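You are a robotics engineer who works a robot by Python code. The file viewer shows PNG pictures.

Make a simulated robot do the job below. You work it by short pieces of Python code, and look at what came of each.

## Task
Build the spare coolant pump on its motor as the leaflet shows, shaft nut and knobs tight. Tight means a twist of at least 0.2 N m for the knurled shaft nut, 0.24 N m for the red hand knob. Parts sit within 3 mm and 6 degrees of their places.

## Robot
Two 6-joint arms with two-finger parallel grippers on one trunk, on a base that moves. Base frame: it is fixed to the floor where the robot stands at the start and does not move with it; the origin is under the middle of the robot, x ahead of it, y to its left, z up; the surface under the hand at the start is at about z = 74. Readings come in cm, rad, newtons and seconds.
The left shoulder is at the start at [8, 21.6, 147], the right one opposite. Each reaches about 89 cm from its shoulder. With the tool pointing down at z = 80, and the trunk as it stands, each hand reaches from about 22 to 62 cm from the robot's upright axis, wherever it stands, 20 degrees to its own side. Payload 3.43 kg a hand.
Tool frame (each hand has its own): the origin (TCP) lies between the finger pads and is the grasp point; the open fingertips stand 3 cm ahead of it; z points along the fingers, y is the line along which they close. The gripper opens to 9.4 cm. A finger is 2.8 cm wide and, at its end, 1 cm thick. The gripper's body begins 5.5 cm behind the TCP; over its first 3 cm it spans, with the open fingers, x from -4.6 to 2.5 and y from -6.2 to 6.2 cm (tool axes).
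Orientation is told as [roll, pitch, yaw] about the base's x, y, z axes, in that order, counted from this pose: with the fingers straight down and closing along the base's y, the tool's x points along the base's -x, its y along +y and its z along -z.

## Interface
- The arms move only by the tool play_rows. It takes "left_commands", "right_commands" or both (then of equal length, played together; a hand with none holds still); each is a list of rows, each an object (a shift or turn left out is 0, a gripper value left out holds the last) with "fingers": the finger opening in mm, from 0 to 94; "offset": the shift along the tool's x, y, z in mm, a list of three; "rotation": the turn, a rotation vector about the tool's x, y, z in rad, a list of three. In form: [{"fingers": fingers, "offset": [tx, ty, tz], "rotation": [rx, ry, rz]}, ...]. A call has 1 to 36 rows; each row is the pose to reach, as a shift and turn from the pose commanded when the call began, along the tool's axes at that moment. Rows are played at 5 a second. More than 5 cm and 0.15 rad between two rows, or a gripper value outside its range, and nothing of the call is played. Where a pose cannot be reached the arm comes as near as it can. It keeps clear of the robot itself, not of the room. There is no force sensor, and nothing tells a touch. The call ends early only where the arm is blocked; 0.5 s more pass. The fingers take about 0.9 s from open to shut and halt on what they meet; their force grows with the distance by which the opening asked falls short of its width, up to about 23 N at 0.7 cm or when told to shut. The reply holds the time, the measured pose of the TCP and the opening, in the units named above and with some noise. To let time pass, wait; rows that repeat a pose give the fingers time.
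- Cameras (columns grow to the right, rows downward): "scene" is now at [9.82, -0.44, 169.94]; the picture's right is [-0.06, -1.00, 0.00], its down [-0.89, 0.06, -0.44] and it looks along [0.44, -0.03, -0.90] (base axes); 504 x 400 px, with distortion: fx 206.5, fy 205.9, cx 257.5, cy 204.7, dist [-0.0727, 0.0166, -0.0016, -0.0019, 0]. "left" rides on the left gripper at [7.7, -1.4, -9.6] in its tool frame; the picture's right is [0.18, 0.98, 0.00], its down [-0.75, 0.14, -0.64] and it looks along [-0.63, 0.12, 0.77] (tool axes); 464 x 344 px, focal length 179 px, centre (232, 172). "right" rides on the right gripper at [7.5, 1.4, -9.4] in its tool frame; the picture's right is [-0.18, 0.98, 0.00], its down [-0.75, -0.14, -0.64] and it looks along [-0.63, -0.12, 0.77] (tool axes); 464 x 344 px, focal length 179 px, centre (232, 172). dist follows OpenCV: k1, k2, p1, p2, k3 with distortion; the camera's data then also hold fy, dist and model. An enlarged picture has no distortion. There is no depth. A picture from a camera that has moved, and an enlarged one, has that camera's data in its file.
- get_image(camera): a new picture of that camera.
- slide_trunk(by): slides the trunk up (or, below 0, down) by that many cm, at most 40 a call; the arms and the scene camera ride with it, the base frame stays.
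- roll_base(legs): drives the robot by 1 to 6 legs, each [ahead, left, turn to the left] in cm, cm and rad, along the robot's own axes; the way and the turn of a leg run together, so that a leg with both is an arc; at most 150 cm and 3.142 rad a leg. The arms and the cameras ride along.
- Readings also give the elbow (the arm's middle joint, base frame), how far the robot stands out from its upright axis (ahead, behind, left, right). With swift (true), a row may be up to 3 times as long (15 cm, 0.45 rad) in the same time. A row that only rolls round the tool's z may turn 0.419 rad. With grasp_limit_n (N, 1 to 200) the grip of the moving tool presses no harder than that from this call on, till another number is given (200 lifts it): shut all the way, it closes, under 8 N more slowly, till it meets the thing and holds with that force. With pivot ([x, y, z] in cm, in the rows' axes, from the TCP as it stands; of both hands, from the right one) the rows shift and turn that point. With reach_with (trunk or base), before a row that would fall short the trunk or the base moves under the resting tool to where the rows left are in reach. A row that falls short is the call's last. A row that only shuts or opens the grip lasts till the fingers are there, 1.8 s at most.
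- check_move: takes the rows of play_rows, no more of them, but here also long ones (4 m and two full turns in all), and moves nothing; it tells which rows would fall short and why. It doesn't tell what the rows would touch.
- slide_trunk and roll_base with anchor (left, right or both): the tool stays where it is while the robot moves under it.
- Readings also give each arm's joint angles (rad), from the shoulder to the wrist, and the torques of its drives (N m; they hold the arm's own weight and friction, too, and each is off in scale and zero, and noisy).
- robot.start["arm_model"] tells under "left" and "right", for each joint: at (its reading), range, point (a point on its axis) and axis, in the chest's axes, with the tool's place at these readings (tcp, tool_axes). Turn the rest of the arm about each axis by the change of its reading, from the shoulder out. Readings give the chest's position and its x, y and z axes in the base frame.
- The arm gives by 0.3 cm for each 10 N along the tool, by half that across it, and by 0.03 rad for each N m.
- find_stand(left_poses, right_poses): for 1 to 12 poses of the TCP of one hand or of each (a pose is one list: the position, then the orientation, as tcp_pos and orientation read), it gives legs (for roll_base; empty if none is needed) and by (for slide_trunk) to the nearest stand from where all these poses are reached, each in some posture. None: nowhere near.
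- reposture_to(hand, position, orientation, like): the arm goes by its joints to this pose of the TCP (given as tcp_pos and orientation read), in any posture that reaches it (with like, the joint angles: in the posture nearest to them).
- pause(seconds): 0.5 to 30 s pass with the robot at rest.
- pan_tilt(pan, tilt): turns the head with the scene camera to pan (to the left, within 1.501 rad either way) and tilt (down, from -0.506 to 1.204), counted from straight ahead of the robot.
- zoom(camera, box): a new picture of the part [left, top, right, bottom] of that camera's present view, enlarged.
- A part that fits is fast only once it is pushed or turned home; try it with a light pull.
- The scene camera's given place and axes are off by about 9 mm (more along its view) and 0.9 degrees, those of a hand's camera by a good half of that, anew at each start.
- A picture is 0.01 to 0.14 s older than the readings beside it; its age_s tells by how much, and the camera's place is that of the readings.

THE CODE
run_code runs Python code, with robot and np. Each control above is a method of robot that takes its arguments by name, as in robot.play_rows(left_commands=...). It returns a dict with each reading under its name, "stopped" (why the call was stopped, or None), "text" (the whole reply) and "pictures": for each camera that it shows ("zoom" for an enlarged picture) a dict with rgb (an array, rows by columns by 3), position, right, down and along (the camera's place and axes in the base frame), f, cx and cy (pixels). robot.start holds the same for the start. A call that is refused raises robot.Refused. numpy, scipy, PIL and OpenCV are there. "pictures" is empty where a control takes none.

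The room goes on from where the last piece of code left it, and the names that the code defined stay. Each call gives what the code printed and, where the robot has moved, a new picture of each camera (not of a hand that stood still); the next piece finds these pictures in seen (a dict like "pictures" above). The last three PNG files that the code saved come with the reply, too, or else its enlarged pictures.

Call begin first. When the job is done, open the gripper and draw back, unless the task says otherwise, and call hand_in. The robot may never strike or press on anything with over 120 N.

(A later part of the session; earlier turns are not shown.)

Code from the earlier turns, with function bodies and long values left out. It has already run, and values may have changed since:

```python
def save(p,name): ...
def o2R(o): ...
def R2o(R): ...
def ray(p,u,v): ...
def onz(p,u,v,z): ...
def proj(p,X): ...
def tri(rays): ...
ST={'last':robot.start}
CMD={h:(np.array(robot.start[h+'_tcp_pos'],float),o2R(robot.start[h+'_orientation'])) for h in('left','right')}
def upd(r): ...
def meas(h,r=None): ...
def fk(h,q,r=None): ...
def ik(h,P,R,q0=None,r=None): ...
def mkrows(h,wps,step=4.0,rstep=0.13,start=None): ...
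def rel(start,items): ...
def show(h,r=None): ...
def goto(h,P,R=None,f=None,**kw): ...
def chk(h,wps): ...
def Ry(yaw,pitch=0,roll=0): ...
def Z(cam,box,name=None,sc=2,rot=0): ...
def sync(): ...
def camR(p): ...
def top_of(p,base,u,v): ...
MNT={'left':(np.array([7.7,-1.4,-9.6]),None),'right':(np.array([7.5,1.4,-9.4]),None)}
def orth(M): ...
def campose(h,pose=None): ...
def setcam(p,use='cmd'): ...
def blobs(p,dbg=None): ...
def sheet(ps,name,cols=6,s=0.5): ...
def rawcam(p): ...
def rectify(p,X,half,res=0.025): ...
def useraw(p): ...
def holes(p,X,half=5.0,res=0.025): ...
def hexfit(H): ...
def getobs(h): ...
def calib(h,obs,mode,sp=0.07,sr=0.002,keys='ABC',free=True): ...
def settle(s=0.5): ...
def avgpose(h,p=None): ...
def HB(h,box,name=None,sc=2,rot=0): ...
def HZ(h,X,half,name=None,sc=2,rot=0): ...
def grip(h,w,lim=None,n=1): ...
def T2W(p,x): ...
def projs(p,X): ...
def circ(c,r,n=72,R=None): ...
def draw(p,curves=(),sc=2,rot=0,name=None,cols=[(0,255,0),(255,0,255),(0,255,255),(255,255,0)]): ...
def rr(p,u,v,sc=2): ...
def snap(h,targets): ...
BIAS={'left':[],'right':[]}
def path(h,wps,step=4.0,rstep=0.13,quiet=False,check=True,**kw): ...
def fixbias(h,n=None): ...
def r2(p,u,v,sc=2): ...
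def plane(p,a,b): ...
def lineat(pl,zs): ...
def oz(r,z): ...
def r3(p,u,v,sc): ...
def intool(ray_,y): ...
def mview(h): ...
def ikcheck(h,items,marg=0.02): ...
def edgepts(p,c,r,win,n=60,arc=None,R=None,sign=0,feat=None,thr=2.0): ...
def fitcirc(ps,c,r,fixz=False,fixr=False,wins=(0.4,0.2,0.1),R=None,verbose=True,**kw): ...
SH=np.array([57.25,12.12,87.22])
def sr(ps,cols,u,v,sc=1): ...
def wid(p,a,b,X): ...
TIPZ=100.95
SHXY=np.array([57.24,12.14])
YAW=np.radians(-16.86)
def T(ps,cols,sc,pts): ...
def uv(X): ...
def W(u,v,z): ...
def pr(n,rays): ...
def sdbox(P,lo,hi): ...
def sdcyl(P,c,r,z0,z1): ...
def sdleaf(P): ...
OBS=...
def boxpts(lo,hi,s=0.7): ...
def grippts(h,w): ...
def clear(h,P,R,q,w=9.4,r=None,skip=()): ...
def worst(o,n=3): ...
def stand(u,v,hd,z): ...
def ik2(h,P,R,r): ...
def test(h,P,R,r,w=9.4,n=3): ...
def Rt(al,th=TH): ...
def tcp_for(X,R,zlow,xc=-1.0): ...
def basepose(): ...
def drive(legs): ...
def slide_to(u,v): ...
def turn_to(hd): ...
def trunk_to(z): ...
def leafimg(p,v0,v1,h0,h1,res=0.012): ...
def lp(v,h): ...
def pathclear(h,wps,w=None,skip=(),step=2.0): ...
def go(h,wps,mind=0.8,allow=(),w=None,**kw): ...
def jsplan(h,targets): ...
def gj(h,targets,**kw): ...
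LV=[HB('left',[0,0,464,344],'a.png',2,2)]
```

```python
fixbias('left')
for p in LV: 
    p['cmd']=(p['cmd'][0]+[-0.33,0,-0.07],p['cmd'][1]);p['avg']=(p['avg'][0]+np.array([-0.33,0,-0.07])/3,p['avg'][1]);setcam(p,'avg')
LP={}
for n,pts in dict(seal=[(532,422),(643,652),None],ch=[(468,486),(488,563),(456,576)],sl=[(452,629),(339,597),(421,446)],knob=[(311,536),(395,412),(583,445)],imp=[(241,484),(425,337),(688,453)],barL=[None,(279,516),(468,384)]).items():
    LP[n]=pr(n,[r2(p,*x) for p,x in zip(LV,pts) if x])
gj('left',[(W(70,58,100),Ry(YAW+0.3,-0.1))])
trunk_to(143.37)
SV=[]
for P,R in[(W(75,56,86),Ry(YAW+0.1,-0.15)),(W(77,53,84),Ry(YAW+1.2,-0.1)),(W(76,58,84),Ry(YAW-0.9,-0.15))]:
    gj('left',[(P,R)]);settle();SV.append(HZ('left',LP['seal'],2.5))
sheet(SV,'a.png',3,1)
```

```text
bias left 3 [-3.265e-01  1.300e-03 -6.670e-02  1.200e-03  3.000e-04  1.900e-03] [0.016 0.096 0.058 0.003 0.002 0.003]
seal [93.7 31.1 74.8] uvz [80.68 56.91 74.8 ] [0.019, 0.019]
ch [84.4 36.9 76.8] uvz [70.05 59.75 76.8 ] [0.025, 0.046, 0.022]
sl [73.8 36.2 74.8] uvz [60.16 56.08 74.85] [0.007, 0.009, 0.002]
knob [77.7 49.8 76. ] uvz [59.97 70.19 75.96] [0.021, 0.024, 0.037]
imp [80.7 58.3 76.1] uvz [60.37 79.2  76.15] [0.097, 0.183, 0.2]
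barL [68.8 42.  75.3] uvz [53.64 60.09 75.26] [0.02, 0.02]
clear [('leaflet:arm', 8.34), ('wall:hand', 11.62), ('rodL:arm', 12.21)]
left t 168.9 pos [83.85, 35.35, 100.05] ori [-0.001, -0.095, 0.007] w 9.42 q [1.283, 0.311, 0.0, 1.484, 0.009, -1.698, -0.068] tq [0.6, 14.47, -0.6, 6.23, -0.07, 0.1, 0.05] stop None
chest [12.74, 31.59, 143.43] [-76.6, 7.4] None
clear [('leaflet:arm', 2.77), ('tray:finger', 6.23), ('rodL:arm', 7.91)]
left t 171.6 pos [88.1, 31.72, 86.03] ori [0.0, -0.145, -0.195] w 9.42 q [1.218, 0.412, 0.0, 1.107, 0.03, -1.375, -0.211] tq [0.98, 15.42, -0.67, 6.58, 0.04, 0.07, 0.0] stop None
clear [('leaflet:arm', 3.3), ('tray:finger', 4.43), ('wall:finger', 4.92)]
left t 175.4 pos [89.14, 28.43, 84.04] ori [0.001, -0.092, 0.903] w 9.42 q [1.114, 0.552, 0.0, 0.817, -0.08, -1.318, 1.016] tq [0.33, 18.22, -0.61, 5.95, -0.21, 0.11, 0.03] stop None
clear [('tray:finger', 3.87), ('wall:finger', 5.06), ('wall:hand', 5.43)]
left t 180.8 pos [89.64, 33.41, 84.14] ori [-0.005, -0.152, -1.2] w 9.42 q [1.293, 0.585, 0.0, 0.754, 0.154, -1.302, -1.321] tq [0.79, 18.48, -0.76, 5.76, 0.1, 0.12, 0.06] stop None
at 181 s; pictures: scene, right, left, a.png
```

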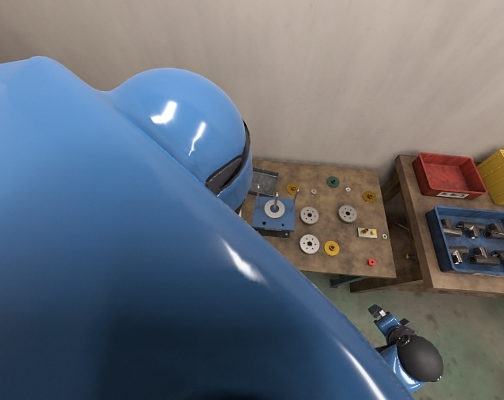

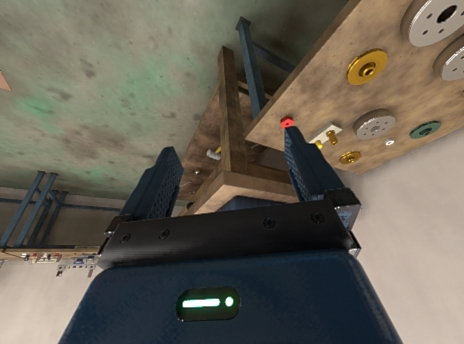

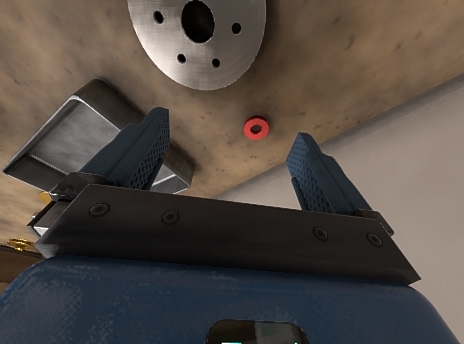

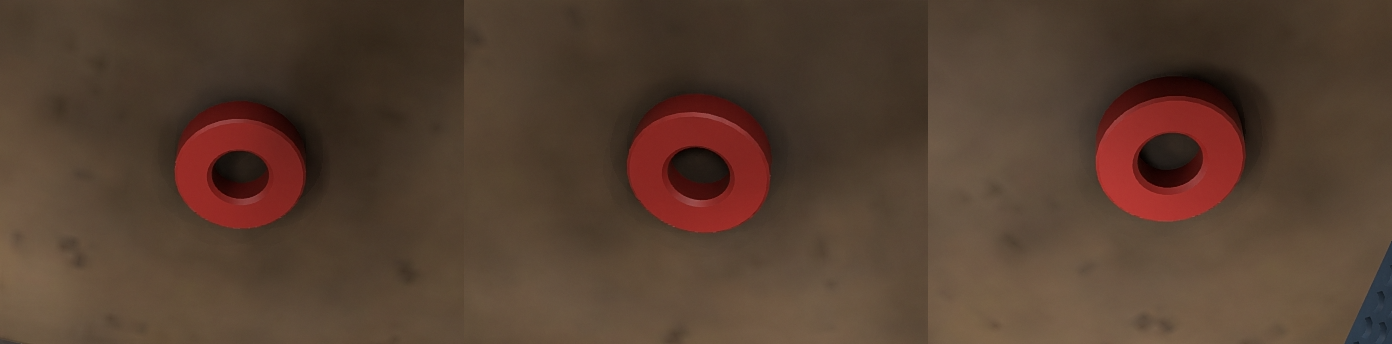

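```python
c,r=fitcirc(SV,LP['seal'],1.45,wins=(0.25,0.12,0.06),arc=(80,180),feat=[1,-1,0],sign=-1)
for q in SV: fitcirc([q],c,r,fixz=True,fixr=True,wins=(0.15,0.06),arc=(80,180),feat=[1,-1,0],sign=-1)
cb,rb=fitcirc(SV,c-[0,0,0.7],r,fixr=True,wins=(0.3,0.12,0.06),arc=(0,70),feat=[1,-1,0],sign=-1)
ci,ri=fitcirc(SV,c,0.65,wins=(0.12,0.06),arc=(0,70),feat=[1,-1,0],sign=1)
print('table spots',T(SV,3,1,[(407,271),(826,252)]),T(SV,3,1,[(70,246),(677,335)]),T(SV,3,1,[(407,271),(1155,322)]))
sheet([draw(q,[circ(c,r),circ(cb,rb),circ(ci,ri)],1.5) for q in SV],'a.png',2,1)
print(np.array(BIAS['left']).round(3))
```

```text
c [93.787 31.166 74.746] r 1.444 n 91 mad 0.012 inl 0.95
c [93.835 31.117 74.746] r 1.444 n 34 mad 0.002 inl 1.0
c [93.769 31.167 74.746] r 1.444 n 33 mad 0.002 inl 1.0
c [93.798 31.17  74.746] r 1.444 n 33 mad 0.003 inl 1.0
c [93.789 31.171 74.041] r 1.444 n 59 mad 0.009 inl 0.98
c [93.792 31.168 74.71 ] r 0.646 n 62 mad 0.011 inl 0.94
table spots (array([92.643, 33.733, 77.344]), [1.521, 1.521]) (array([91.058, 28.912, 82.041]), [0.894, 0.894]) (array([90.615, 33.772, 82.698]), [0.642, 0.642])
[[ 0.037  0.145  0.05  -0.001  0.005  0.001]
 [ 0.082 -0.12   0.03   0.001  0.005 -0.001]
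 [ 0.078  0.041  0.04  -0.006  0.006 -0.003]
 [ 0.085 -0.054  0.14  -0.004  0.004 -0.006]]
at 181 s; pictures: a.png
```

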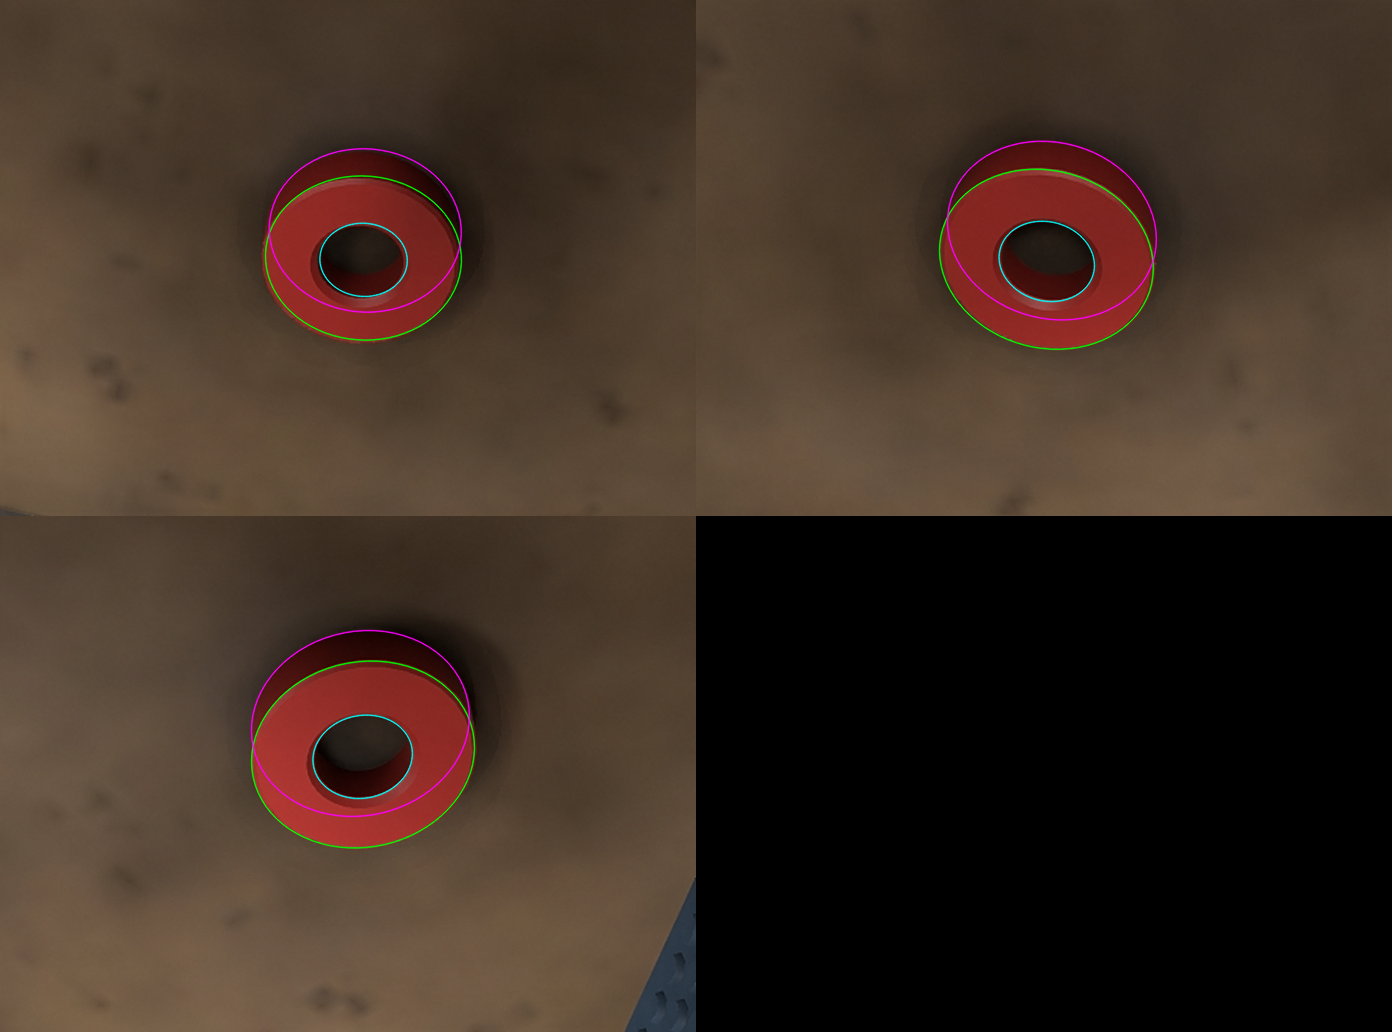

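```python
fixbias('left')
SEAL=np.array([93.79,31.165,74.8]);ZT=74.0
Rg=Rt(0.7)
grip('left',44)
P=tcp_for(SEAL,Rg,76.0)
test('left',tcp_for(SEAL,Rg,74.1),Rg,ST['last'],4.4)
gj('left',[(W(76,56,86),Ry(YAW-2.2,0.0)),(P+[0,0,4],Rg),(P,Rg)]);settle()
def fingerlines(p,w):
    cv=[]
    for s in(1,-1):
        y=s*w/2;cv.append(np.array([T2W(p,x) for x in[(1.4,y,0),(1.4,y,3),(-1.4,y,3),(-1.4,y,0)]]))
    return cv
q=HZ('left',SEAL,3.5)
c,r=fitcirc([q],SEAL-[0,0,.05],1.444,fixz=True,fixr=True,wins=(0.3,0.15,0.06),feat=[1,-1,0],sign=-1)
draw(q,[circ(c,r)]+fingerlines(q,4.4),2,0,'a.png');
```

```text
bias left 4 [ 0.0704  0.0029  0.065  -0.0023  0.0049 -0.0022] [0.019 0.1   0.044 0.003 0.001 0.003]
left width 4.45 None
   [80.23 56.62 77.4 ] [ 1.104  0.635  0.     0.323 -0.49  -0.544 -2.265] 0.0 [('table:finger', 0.1), ('tray:hand', 3.99), ('wall:finger', 4.13)]
clear [('table:finger', 2.0), ('leaflet:arm', 2.38), ('wall:finger', 3.94)]
left t 186.4 pos [93.2, 30.72, 79.33] ori [0.0, 0.526, -2.731] w 4.45 q [1.101, 0.518, 0.0, 0.614, -0.389, -0.703, -2.384] tq [0.19, 16.86, -0.6, 6.25, -0.32, 0.41, -0.01] stop None
numpy/_core/fromnumeric.py:3860: RuntimeWarning: Mean of empty slice.
  return _methods._mean(a, axis=axis, dtype=dtype,
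numpy/_core/_methods.py:144: RuntimeWarning: invalid value encountered in scalar divide
  ret = ret.dtype.type(ret / rcount)
code28:41: RuntimeWarning: Mean of empty slice.
  if verbose: print('c',c.round(3),'r',round(r,3),'n',len(e),'mad',np.median(np.abs(e)).round(3),'inl',(np.abs(e)<0.05).mean().round(2))
c [93.79  31.165 74.75 ] r 1.444 n 0 mad nan inl nan
at 187 s; pictures: scene, left, a.png
```

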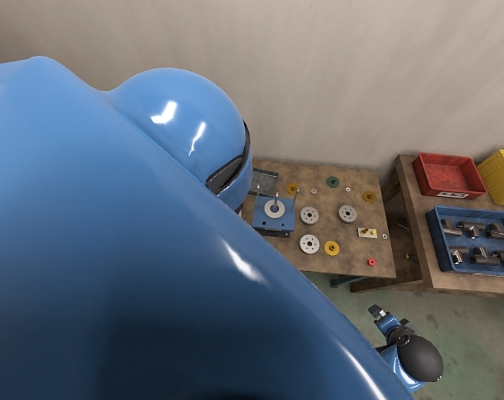

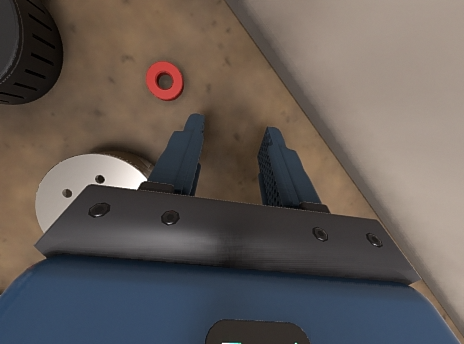

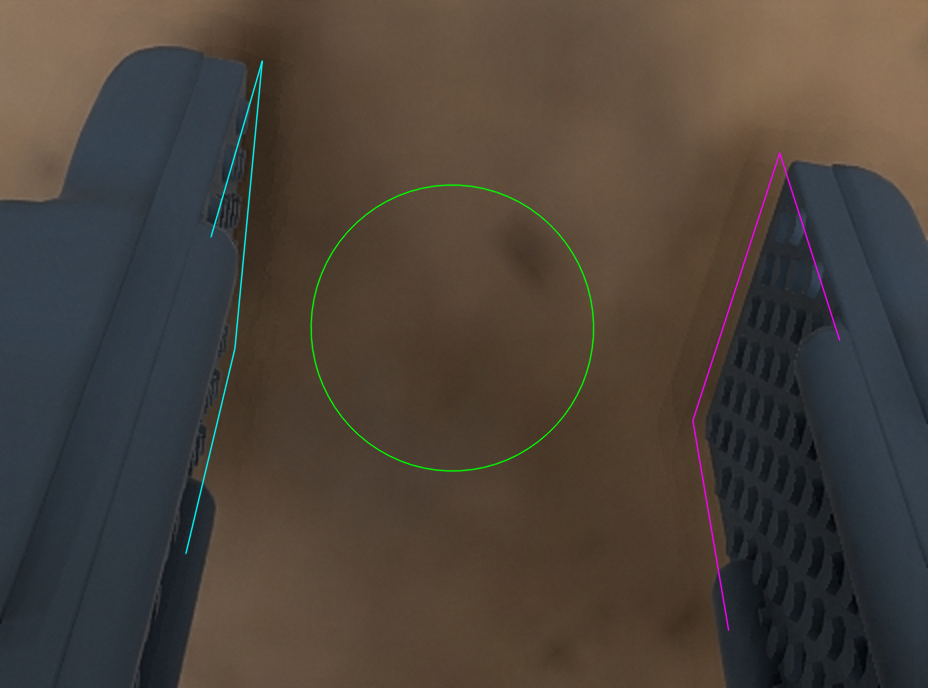

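```python
p=HB('left',[0,0,464,344])
print('seal now',oz(rr(p,165,80,1),74.8),uv(oz(rr(p,165,80,1),74.8)),'was',SEAL,uv(SEAL))
print('chamber holes now',oz(rr(p,67,193,1),77),oz(rr(p,100,179,1),77),'ch centre',LP['ch'])
print(p['raw']['position'],p['position'])
draw(p,[circ(LP['ch']*[1,1,0]+[0,0,77],4.5),circ(LP['ch']*[1,1,0]+[0,0,77],2.6),circ(SEAL,1.45)],2,0,'a.png');
print(ST['last']['text'])
```

```text
seal now [95.5 38.3 74.8] [80.29 64.35 74.8 ] was [93.79  31.165 74.8  ] [80.72 57.03 74.8 ]
chamber holes now [84.4 39.6 77. ] [86.6 38.1 77. ] ch centre [84.3723876  36.86144168 76.80365487]
[94.2  32.71 91.44] [93.64188015 32.34754091 90.84120148]
time: 187.1
left_tcp_pos: [93.21, 30.72, 79.36]
left_orientation: [0.001, 0.522, -2.733]
left_gripper_width: 4.45
left_joint angles: [1.101, 0.518, 0.0, 0.618, -0.387, -0.707, -2.386]
left_joint torques: [0.63, 16.92, -0.69, 5.86, -0.35, 0.44, -0.01]
left_elbow: [56.84, 29.38, 113.48]
right_tcp_pos: [7.11, -8.17, 102.7]
right_orientation: [0.0, -0.352, -1.211]
right_gripper_width: 9.34
right_joint angles: [-0.113, -0.342, 0.0, 2.484, -0.04, -1.792, 0.101]
right_joint torques: [-0.19, 2.72, -0.85, 6.4, -0.07, 0.52, -0.13]
right_elbow: [-8.56, 24.05, 108.02]
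trunk travel left (down, up): [-76.6, 7.4]
robot x, y, heading: [13.23, 31.83, -1.204]
stands out: [37.4, 39.8, 78.3, 35.9]
chest position: [12.73, 31.6, 143.43]
chest axes: [[0.356, -0.9345, -0.0001], [0.9345, 0.356, -0.0001], [0.0001, -0.0001, 1.0]]
head pan, tilt: [0.998, 1.1]
at 187 s; pictures: a.png
```

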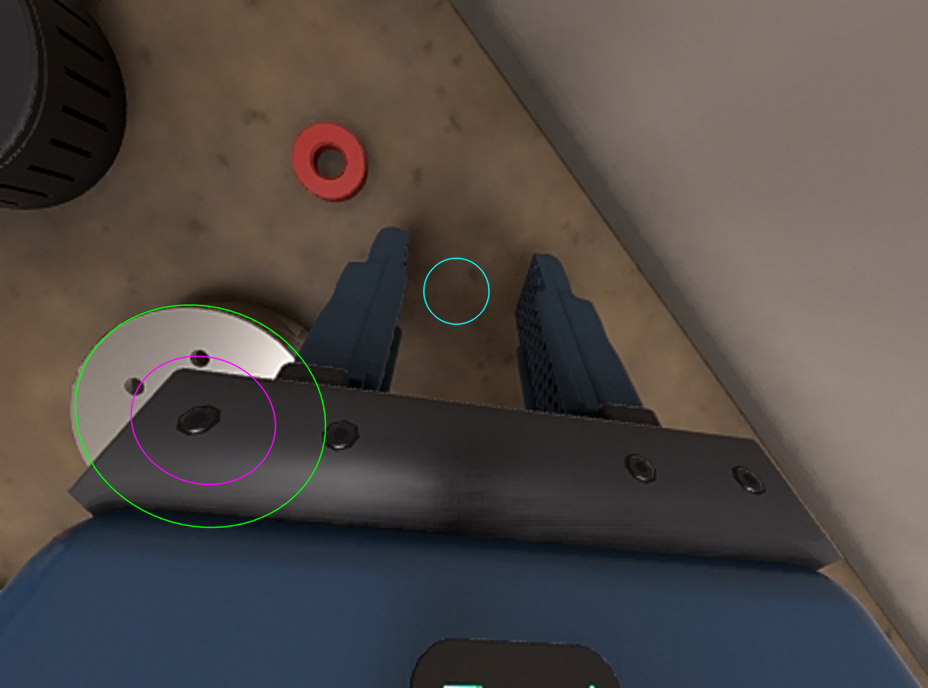

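```python
q=HZ('left',(95.5,38.3,74.8),2.5)
c,r=fitcirc([q],(95.5,38.3,74.75),1.444,fixz=True,wins=(0.4,0.15,0.06),feat=[1,-1,0],sign=-1)
draw(q,[circ(c,r)],1.5,0,'a.png')
SEAL=np.array([c[0],c[1],74.8])
goto('left',CMD['left'][0]+[0,0,6],None,step=1.0)
OBS['chD']=lambda P:sdcyl(P,uv(LP['ch']),4.5,74,77.0)
OBS['cap']=lambda P:sdcyl(P,(72.2,73.3),4.6,74,78.2)
res=[]
for v0 in(34.3,38,41,44):
  for z in(139,141,143.4):
    for al in(0.5,0.8,1.1):
        r=stand(3.43,v0,-0.912,z);R=Rt(al);P=tcp_for(SEAL,R,74.1);qq,e=ik2('left',P,R,r)
        if e>0.03 or qq[3]<0.3 or abs(qq[5])<0.3 or abs(qq[6])>2.92: continue
        o=clear('left',P,R,qq,4.5,r);res.append((round(min(v for k,v in o.items() if k!='table:finger'),2),v0,z,al,qq))
res.sort(key=lambda x:-x[0])
for x in res[:8]: print(x)
```

```text
c [95.446 38.38  74.75 ] r 1.456 n 60 mad 0.002 inl 1.0
left t 188.8 pos [93.12, 30.84, 85.27] ori [0.001, 0.522, -2.733] w 4.45 q [1.105, 0.401, 0.0, 1.018, -0.3, -0.974, -2.517] tq [0.59, 16.42, -0.75, 6.36, -0.48, 0.58, 0.04] stop None
(np.float64(3.29), 34.3, 141, 0.8, array([ 1.227,  0.583,  0.   ,  0.519, -0.387, -0.666, -2.404]))
(np.float64(3.29), 41, 143.4, 0.8, array([ 1.094,  0.594,  0.   ,  0.404, -0.519, -0.624, -2.156]))
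(np.float64(3.29), 44, 143.4, 0.8, array([ 1.032,  0.551,  0.   ,  0.486, -0.521, -0.684, -2.113]))
(np.float64(2.99), 38, 143.4, 0.5, array([ 1.218,  0.542,  0.   ,  0.503, -0.19 , -0.538, -2.81 ]))
(np.float64(2.47), 34.3, 139, 1.1, array([ 1.177,  0.641,  0.   ,  0.483, -0.528, -0.828, -2.003]))
(np.float64(2.47), 38, 139, 1.1, array([ 1.106,  0.579,  0.   ,  0.6  , -0.523, -0.907, -1.966]))
(np.float64(2.47), 41, 139, 1.1, array([ 1.048,  0.549,  0.   ,  0.654, -0.528, -0.955, -1.922]))
(np.float64(2.47), 41, 141, 1.1, array([ 1.048,  0.645,  0.   ,  0.399, -0.596, -0.821, -1.814]))
at 189 s; pictures: scene, left, a.png
```

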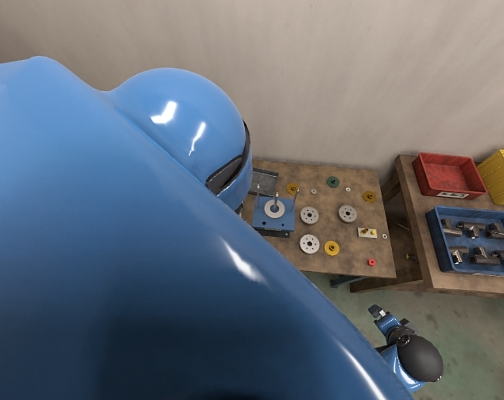

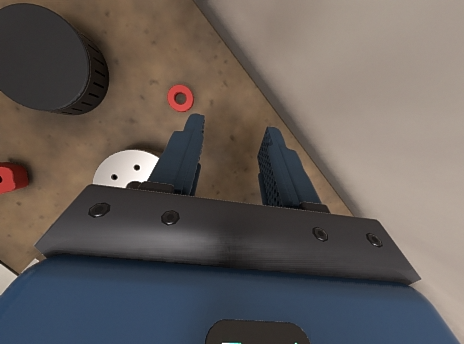

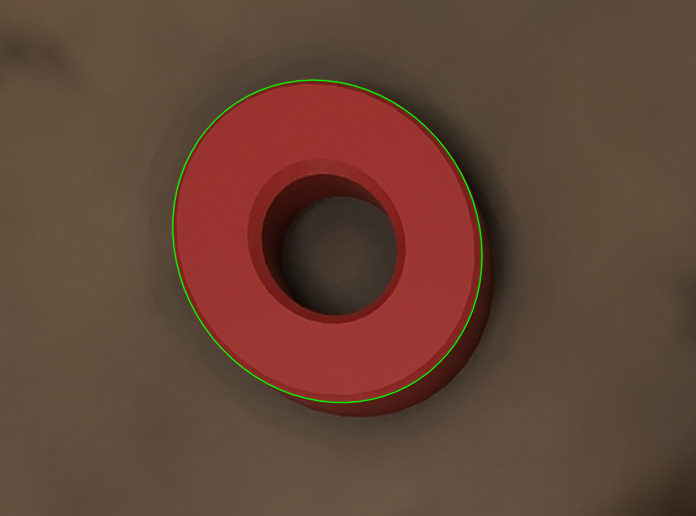

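```python
trunk_to(141.0)
Rg=Rt(0.8);P=tcp_for(SEAL,Rg,76.0)
go('left',[(P+[0,0,4],Rg)],step=1.5,rstep=0.05,mind=0.7);settle()
q=HZ('left',SEAL,3.5);c,r=fitcirc([q],SEAL-[0,0,.05],1.45,fixz=True,fixr=True,wins=(0.3,0.15,0.06),feat=[1,-1,0],sign=-1)
go('left',[(P,Rg)],step=0.8);settle()
q=HZ('left',SEAL,3.5);c,r=fitcirc([q],SEAL-[0,0,.05],1.45,fixz=True,fixr=True,wins=(0.3,0.15,0.06),feat=[1,-1,0],sign=-1)
draw(q,[circ(c,r)]+fingerlines(q,4.45),2,0,'a.png');print(np.array(BIAS['left']).round(3))
```

```text
chest [12.75, 31.41, 141.02] [-74.2, 9.8] None
Traceback (most recent call last):
  File "code50", line 4, in <module>
    go('left',[(P+[0,0,4],Rg)],step=1.5,rstep=0.05,mind=0.7);settle()
    ~~^^^^^^^^^^^^^^^^^^^^^^^^^^^^^^^^^^^^^^^^^^^^^^^^^^^^^^
  File "code41", line 13, in go
    if bad: raise RuntimeError('too close %s'%bad)
            ^^^^^^^^^^^^^^^^^^^^^^^^^^^^^^^^^^^^^^
RuntimeError: too close [('leaflet:arm', 0.47)]
at 190 s; pictures: scene, right, left
```

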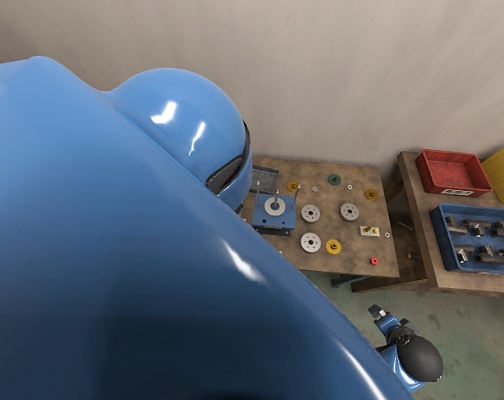

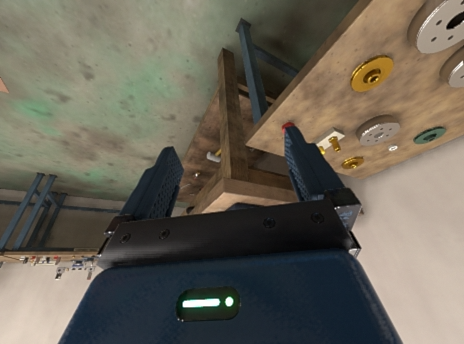

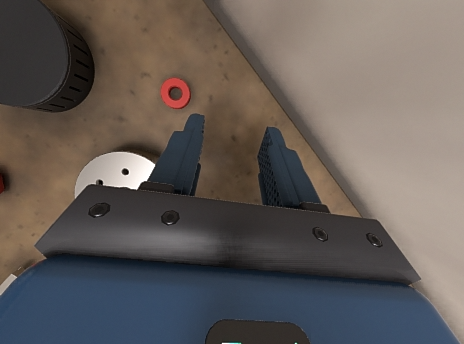

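```python
def now(h,n=3):
    P,R=CMD[h];return worst(clear(h,P,R,np.array(ST['last'][h+'_joint angles']),ST['last'][h+'_gripper_width']),n)
print(now('left'))
for t in(0.25,0.5,1): test('left',CMD['left'][0]*(1-t)+t*(P+[0,0,2.5]),Rg,ST['last'],4.45)
go('left',[(P+[0,0,2.5],Rg)],step=1.5,rstep=0.05,mind=0.3);settle()
q=HZ('left',SEAL,3.5);c,r=fitcirc([q],SEAL-[0,0,.05],1.45,fixz=True,fixr=True,wins=(0.3,0.15,0.06),feat=[1,-1,0],sign=-1)
go('left',[(P,Rg)],step=0.8);settle()
q=HZ('left',SEAL,3.5);c,r=fitcirc([q],SEAL-[0,0,.05],1.45,fixz=True,fixr=True,wins=(0.3,0.15,0.06),feat=[1,-1,0],sign=-1)
draw(q,[circ(c,r)]+fingerlines(q,4.45),2,0,'a.png');print(np.array(BIAS['left']).round(3))
```

```text
[('leaflet:arm', 0.27), ('wall:finger', 4.1), ('rodL:arm', 4.53)]
   [80.12 58.45 82.65] [ 1.127  0.43   0.     0.965 -0.341 -0.973 -2.424] 0.0 [('leaflet:arm', 0.96), ('wall:finger', 4.16), ('chD:finger', 4.23)]
   [80.   60.29 82.36] [ 1.164  0.445  0.     0.93  -0.328 -0.944 -2.458] 0.0 [('leaflet:arm', 1.19), ('wall:finger', 4.28), ('chD:finger', 4.4)]
   [79.77 63.96 81.8 ] [ 1.236  0.488  0.     0.842 -0.303 -0.878 -2.525] 0.0 [('leaflet:arm', 1.99), ('cap:finger', 4.16), ('table:finger', 4.5)]
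clear [('leaflet:arm', 0.49), ('cap:finger', 4.16), ('wall:finger', 4.2)]
left t 191.0 pos [94.95, 37.94, 81.63] ori [0.004, 0.521, -2.632] w 4.45 q [1.234, 0.496, 0.0, 0.822, -0.305, -0.867, -2.515] tq [0.03, 16.9, -0.67, 6.68, -0.45, 0.42, 0.05] stop None
c [95.471 38.299 74.75 ] r 1.45 n 60 mad 0.006 inl 1.0
clear [('table:finger', 2.0), ('leaflet:arm', 2.31), ('cap:finger', 3.56)]
left t 192.8 pos [94.82, 37.85, 79.2] ori [0.002, 0.521, -2.633] w 4.45 q [1.232, 0.55, 0.0, 0.644, -0.344, -0.75, -2.459] tq [0.38, 18.14, -0.76, 6.0, -0.42, 0.55, 0.04] stop None
c [95.412 38.3   74.75 ] r 1.45 n 60 mad 0.006 inl 1.0
[[-0.007 -0.195  0.032  0.001 -0.002  0.005]
 [-0.087 -0.075 -0.028 -0.001  0.001  0.002]
 [ 0.059 -0.132 -0.168 -0.004  0.001  0.002]
 [-0.071 -0.222 -0.098 -0.003  0.001  0.002]]
at 193 s; pictures: scene, left, a.png
```

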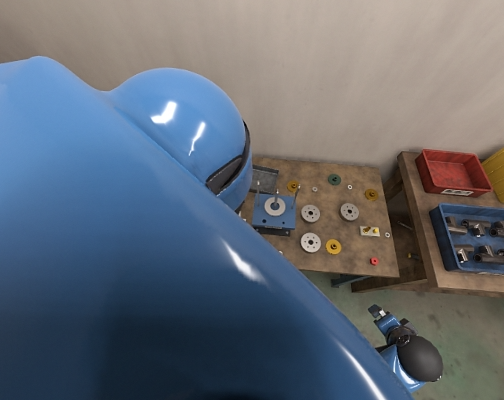

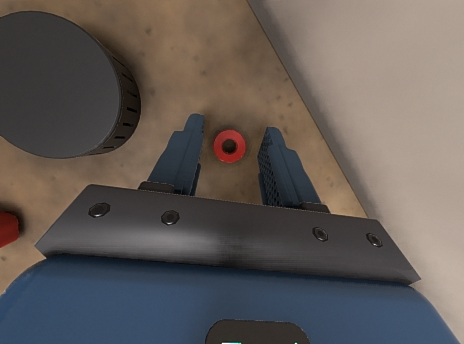

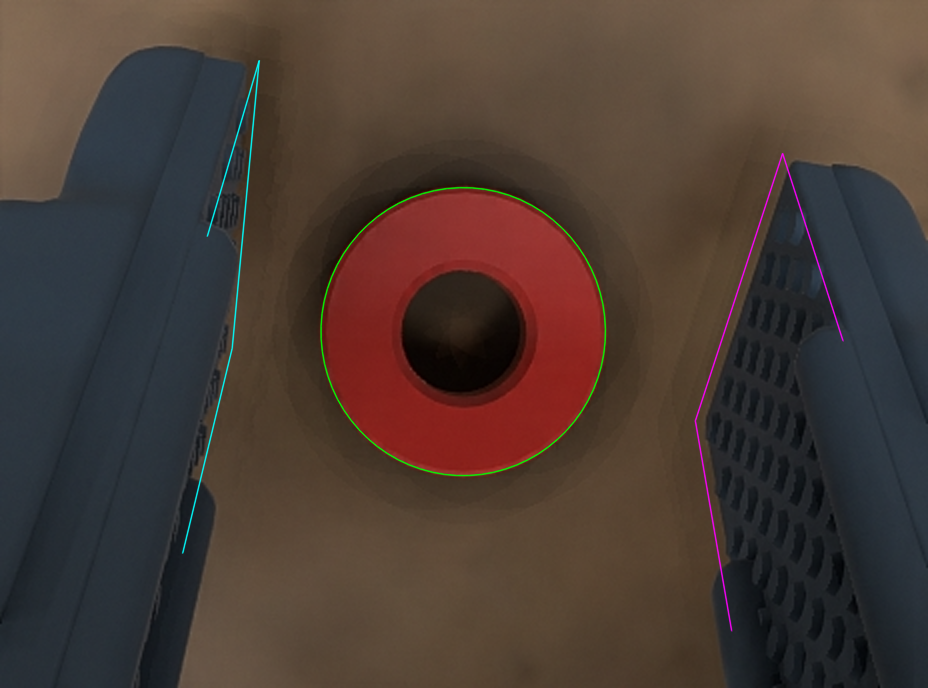

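```python
def rel_target(h,p,X):
    """world point X as measured in picture p, expressed in my commanded frame (removes the bias between commanded and true pose)"""
    Pa,Ra=p['avg'];Pc,Rc=p['cmd'];return Pc+Rc@(Ra.T@(np.array(X)-Pa))
Xc=rel_target('left',q,c);print(Xc)
P=tcp_for(Xc,Rg,74.15)
go('left',[(P,Rg)],step=0.5,allow=('table:finger',));settle()
q=HZ('left',SEAL,3.0);c,r=fitcirc([q],SEAL-[0,0,.05],1.45,fixz=True,wins=(0.3,0.15,0.06),feat=[1,-1,0],sign=-1)
i1=draw(q,[circ(c,r)]+fingerlines(q,4.45),1.5)
grip('left',0,lim=15);settle()
q=HZ('left',SEAL,3.0);c,r=fitcirc([q],SEAL-[0,0,.05],1.45,fixz=True,wins=(0.3,0.15,0.06),feat=[1,-1,0],sign=-1)
i2=draw(q,[circ(c,r)],1.5);sheet([i1,i2],'a.png',2,1);show('left')
```

```text
[95.52426897 38.43921717 74.80396469]
clear [('table:finger', 0.15), ('cap:finger', 3.28), ('chD:finger', 3.44)]
left t 194.4 pos [95.01, 38.1, 77.4] ori [0.002, 0.523, -2.634] w 4.45 q [1.234, 0.656, 0.0, 0.379, -0.417, -0.602, -2.367] tq [0.61, 18.07, -0.76, 5.75, -0.24, 0.36, -0.05] stop None
c [95.454 38.255 74.75 ] r 1.457 n 60 mad 0.002 inl 1.0
left width 2.81 None
c [95.423 38.234 74.75 ] r 1.464 n 49 mad 0.002 inl 1.0
left t 196.8 pos [95.0, 38.08, 77.38] ori [0.002, 0.521, -2.633] w 2.81 q [1.234, 0.661, 0.0, 0.365, -0.421, -0.595, -2.363] tq [0.62, 18.4, -0.71, 5.43, -0.34, 0.45, 0.0] stop None
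at 197 s; pictures: scene, left, a.png
```

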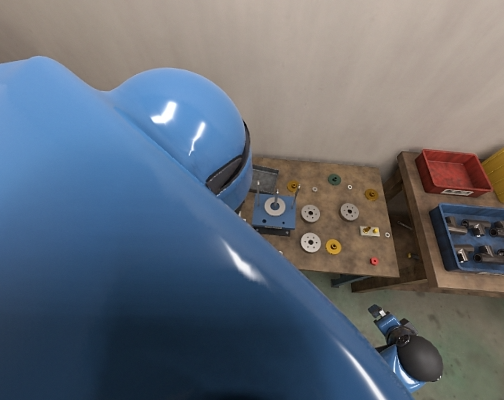

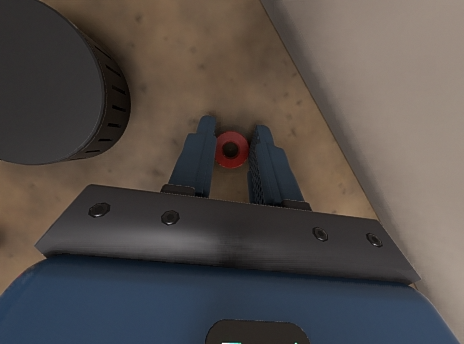

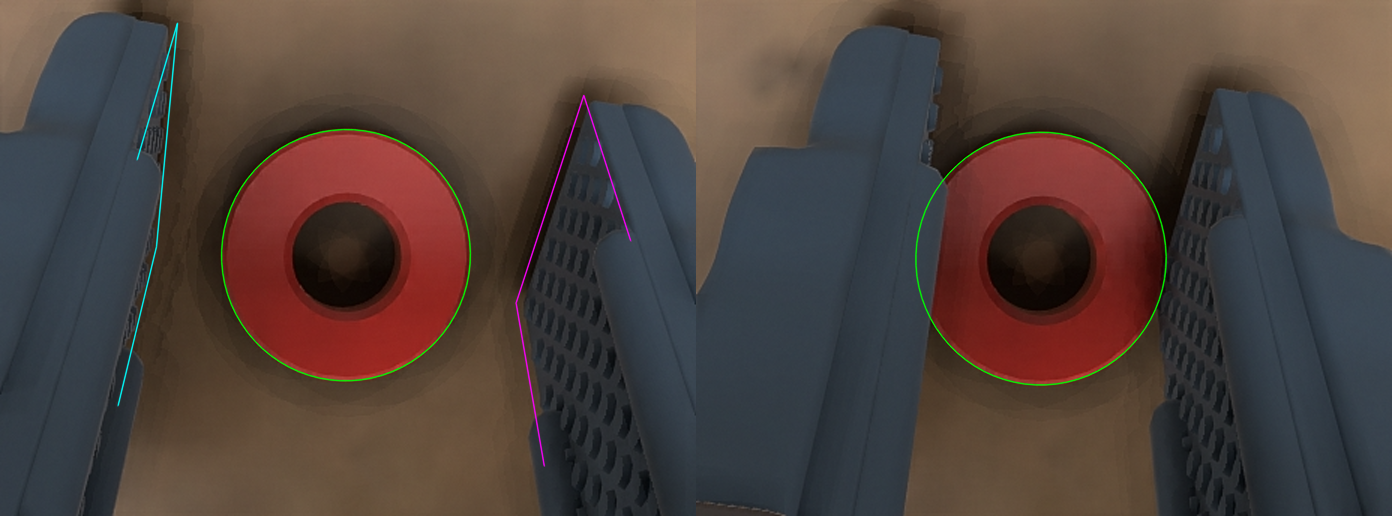

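```python
def W2T(p,X): P,R=p['avg'];return R.T@(np.array(X)-P)
INH=W2T(q,c);print('in hand',INH)
goto('left',CMD['left'][0]+[0,0,1.2],None,step=0.4,quiet=True)
trunk_to(150.37);settle()
def inhand(h,xt,r,half=2.5,name=None,**kw):
    P,R=CMD[h];q=HZ(h,P+R@xt,half);c,rr_=fitcirc([q],T2W(q,xt),r,fixz=True,**kw)
    x=W2T(q,c);print('in hand',x.round(3),'shift',(x-xt).round(3))
    if name: draw(q,[circ(c,rr_)],1.5,0,name)
    return x,q
INH,q=inhand('left',INH,1.46,name='a.png',wins=(0.3,0.15,0.06),feat=[1,-1,0],sign=-1);show('left')
Rp=Rt(0)
for zl in(102.0,95,87.35): test('left',tcp_for(SH,Rp,zl),Rp,ST['last'],2.8)
```

```text
in hand [-9.04789274e-01 -7.82879996e-04  2.56339159e+00]
chest [12.69, 31.7, 150.38] [-83.6, 0.4] None
c [95.423 38.298 85.286] r 1.459 n 49 mad 0.004 inl 0.98
in hand [-9.050e-01 -2.000e-03  2.563e+00] shift [-0.    -0.001 -0.   ]
left t 200.0 pos [95.04, 38.08, 87.95] ori [0.002, 0.521, -2.633] w 2.81 q [1.234, 0.579, 0.0, 0.574, -0.358, -0.712, -2.442] tq [0.57, 17.65, -0.73, 6.12, -0.32, 0.46, -0.01] stop None
   [ 50.64  28.2  105.3 ] [ 0.228 -0.41   0.     2.329 -0.323 -1.503 -2.504] 0.0 [('shaft:finger', 1.44), ('rodR:finger', 3.59), ('rodL:finger', 3.64)]
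   [50.64 28.2  98.3 ] [ 0.228 -0.435  0.     2.124 -0.336 -1.285 -2.428] 0.0 [('shaft:finger', 0.8), ('rodR:hand', 1.46), ('rodL:hand', 1.49)]
   [50.64 28.2  90.65] [ 0.228 -0.41   0.     1.867 -0.37  -1.066 -2.341] 0.0 [('flange:finger', 0.13), ('shaft:hand', 0.64), ('shaft:finger', 0.8)]
at 200 s; pictures: scene, right, left, a.png
```

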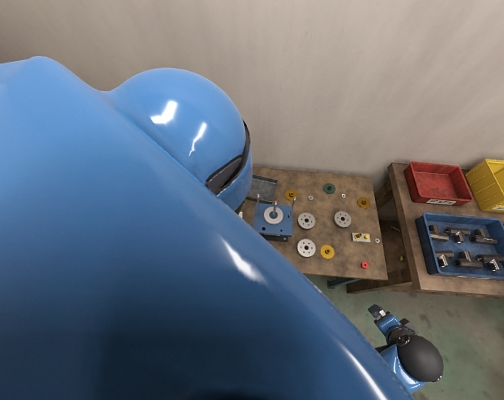

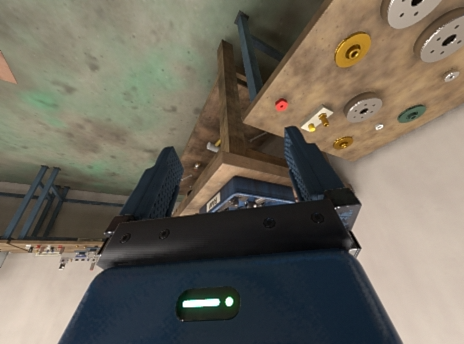

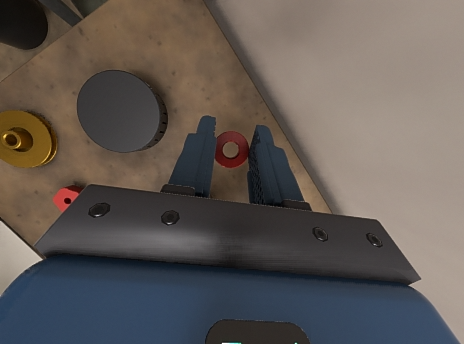

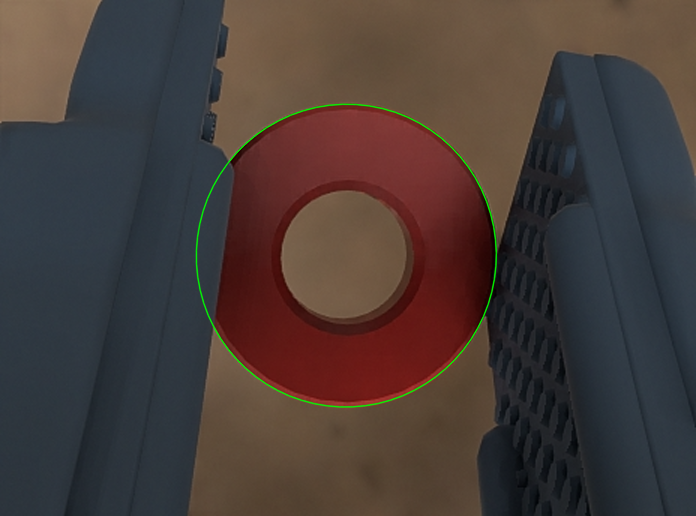

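```python
def tcp_hold(X,R,xt): return np.array(X,float)-R@xt
def at(z): return np.array([SHXY[0],SHXY[1],z])
P=tcp_hold(at(104.0),Rp,INH)
go('left',[(W(76,60,97),Rt(0.7)),(W(70,48,106),Rt(0.4)),(W(63,30,108),Rt(0.0)),(P+[0,0,0.8],Rp),(P,Rp)],step=2.5,rstep=0.08,mind=1.5);settle()
def look(h,Pt,X,roll=0):
    """orientation that puts world point X about in the camera's middle, tool at Pt, camera on the low side"""
    d=np.array(X,float)-Pt;az=np.arctan2(d[1],d[0]);el=np.arctan2(-d[2],np.hypot(d[0],d[1]))
    return Ry(az,-(np.pi/2-el-0.687)-roll)
Pv=W(39,6,106);Rv=look('right',Pv,at(102),0.12)
test('right',Pv,Rv,ST['last'])
gj('right',[(W(26,0,110),Ry(YAW+0.3,-0.5)),(Pv,Rv)],mind=3);settle()
sv=HZ('right',at(108),14,'b.png',2,2)
q=HZ('left',at(103),2.2,'a.png')
```

```text
clear [('shaft:finger', 2.58), ('rodL:finger', 3.59), ('rodR:finger', 3.79)]
left t 206.0 pos [56.82, 12.25, 106.51] ori [-0.001, 0.531, 2.85] w 2.81 q [0.23, -0.403, 0.0, 2.363, -0.326, -1.536, -2.515] tq [0.47, 1.52, -0.69, 6.76, -0.46, 0.52, 0.0] stop None
   [ 39.   6. 106.] [-0.421  0.305  0.     1.466  0.856 -1.694 -1.412] 0.0 [('rodR:finger', 15.54), ('plate:finger', 19.78), ('rodR:hand', 21.83)]
clear [('rodR:finger', 15.53), ('plate:finger', 19.78), ('rodR:hand', 21.83)]
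right t 211.9 pos [38.89, -5.62, 106.05] ori [0.008, -0.848, 0.768] w 9.34 q [-0.419, 0.304, 0.0, 1.47, 0.859, -1.7, -1.408] tq [-0.16, 14.29, -0.9, 6.83, 0.81, 0.34, -0.11] stop None
at 212 s; pictures: scene, right, left, b.png, a.png
```

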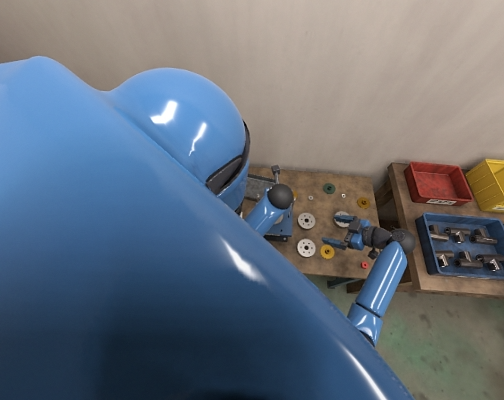

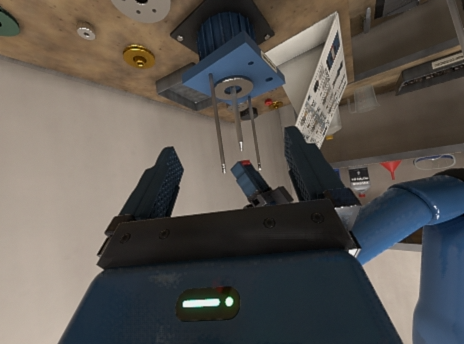

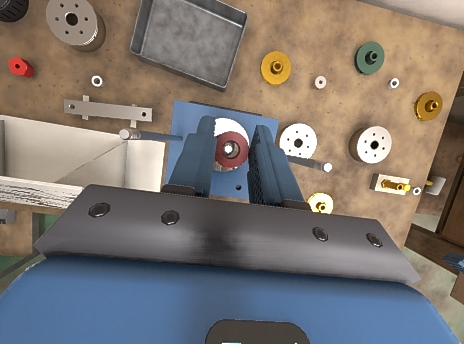

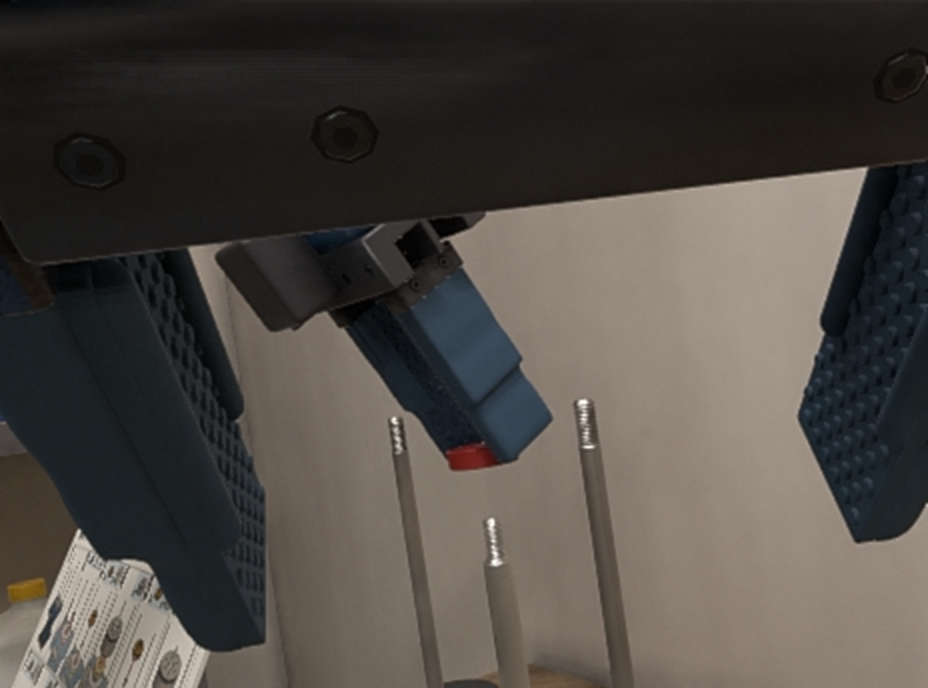

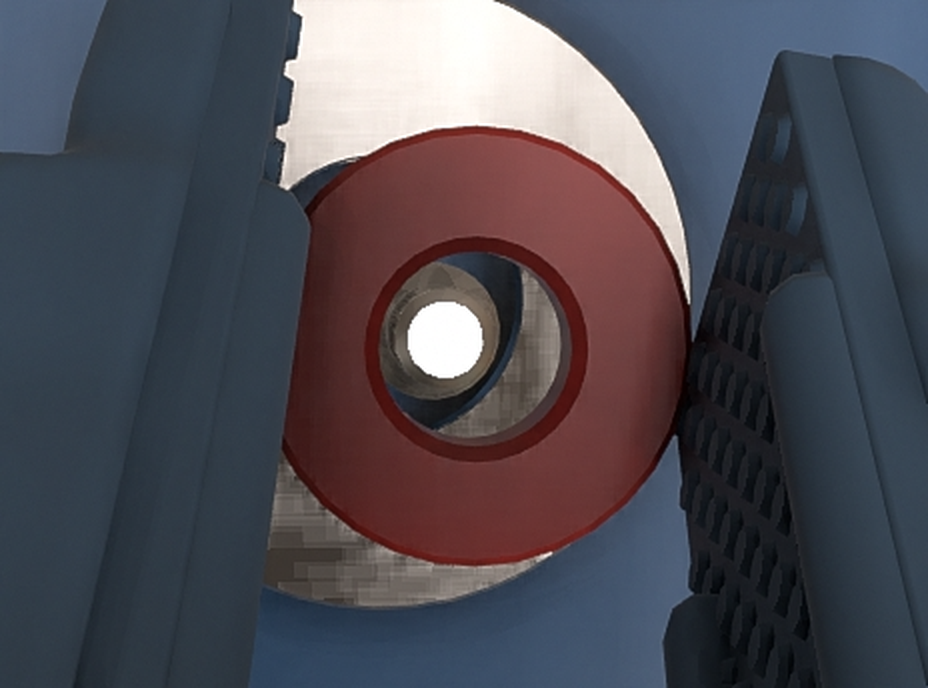

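```python
def tipoff(h,xt,z=TIPZ,xy=None,r=0.3,half=2.2,name=None,**kw):
    xy=SHXY if xy is None else xy
    q=HZ(h,[xy[0],xy[1],z],half)
    c,rr_=fitcirc([q],[xy[0],xy[1],z],r,fixz=True,wins=(0.22,0.1,0.05),sign=-1,**kw)
    d=c-T2W(q,xt);print('target - part',d.round(3))
    if name: draw(q,[circ(c,rr_),circ(T2W(q,xt),0.645)],1.5,0,name)
    return d,q
d,q=tipoff('left',INH,name='a.png')
gj('right',[(W(45,6,114),look('right',W(45,6,114),at(118),0.1))],mind=3);settle()
sv=HZ('right',at(113),12)
Pl,Rl=avgpose('left')
cube=np.array([[6.56,0,-11.34],[8.37,0,-9.87],[9.73,0,-11.47],[7.97,0,-12.91],[6.56,0,-11.34]])+[0,-1.4,0]
draw(sv,[np.array([at(101),at(104+13.2)]),Pl+cube@Rl.T,np.array([Pl+Rl@MNT['left'][0]])],2.5,2,'b.png');
```

```text
c [ 57.188  12.114 100.95 ] r 0.304 n 60 mad 0.002 inl 1.0
target - part [-0.048  0.012 -2.901]
clear [('rodR:finger', 13.99), ('plate:finger', 20.27), ('rodR:hand', 21.76)]
right t 213.7 pos [44.68, -7.43, 114.03] ori [0.001, -1.157, 1.002] w 9.34 q [-0.414, 0.604, 0.0, 1.075, 1.171, -1.819, -1.56] tq [0.06, 19.39, -0.85, 6.34, 1.18, 0.13, -0.16] stop None
at 214 s; pictures: scene, right, a.png, b.png
```

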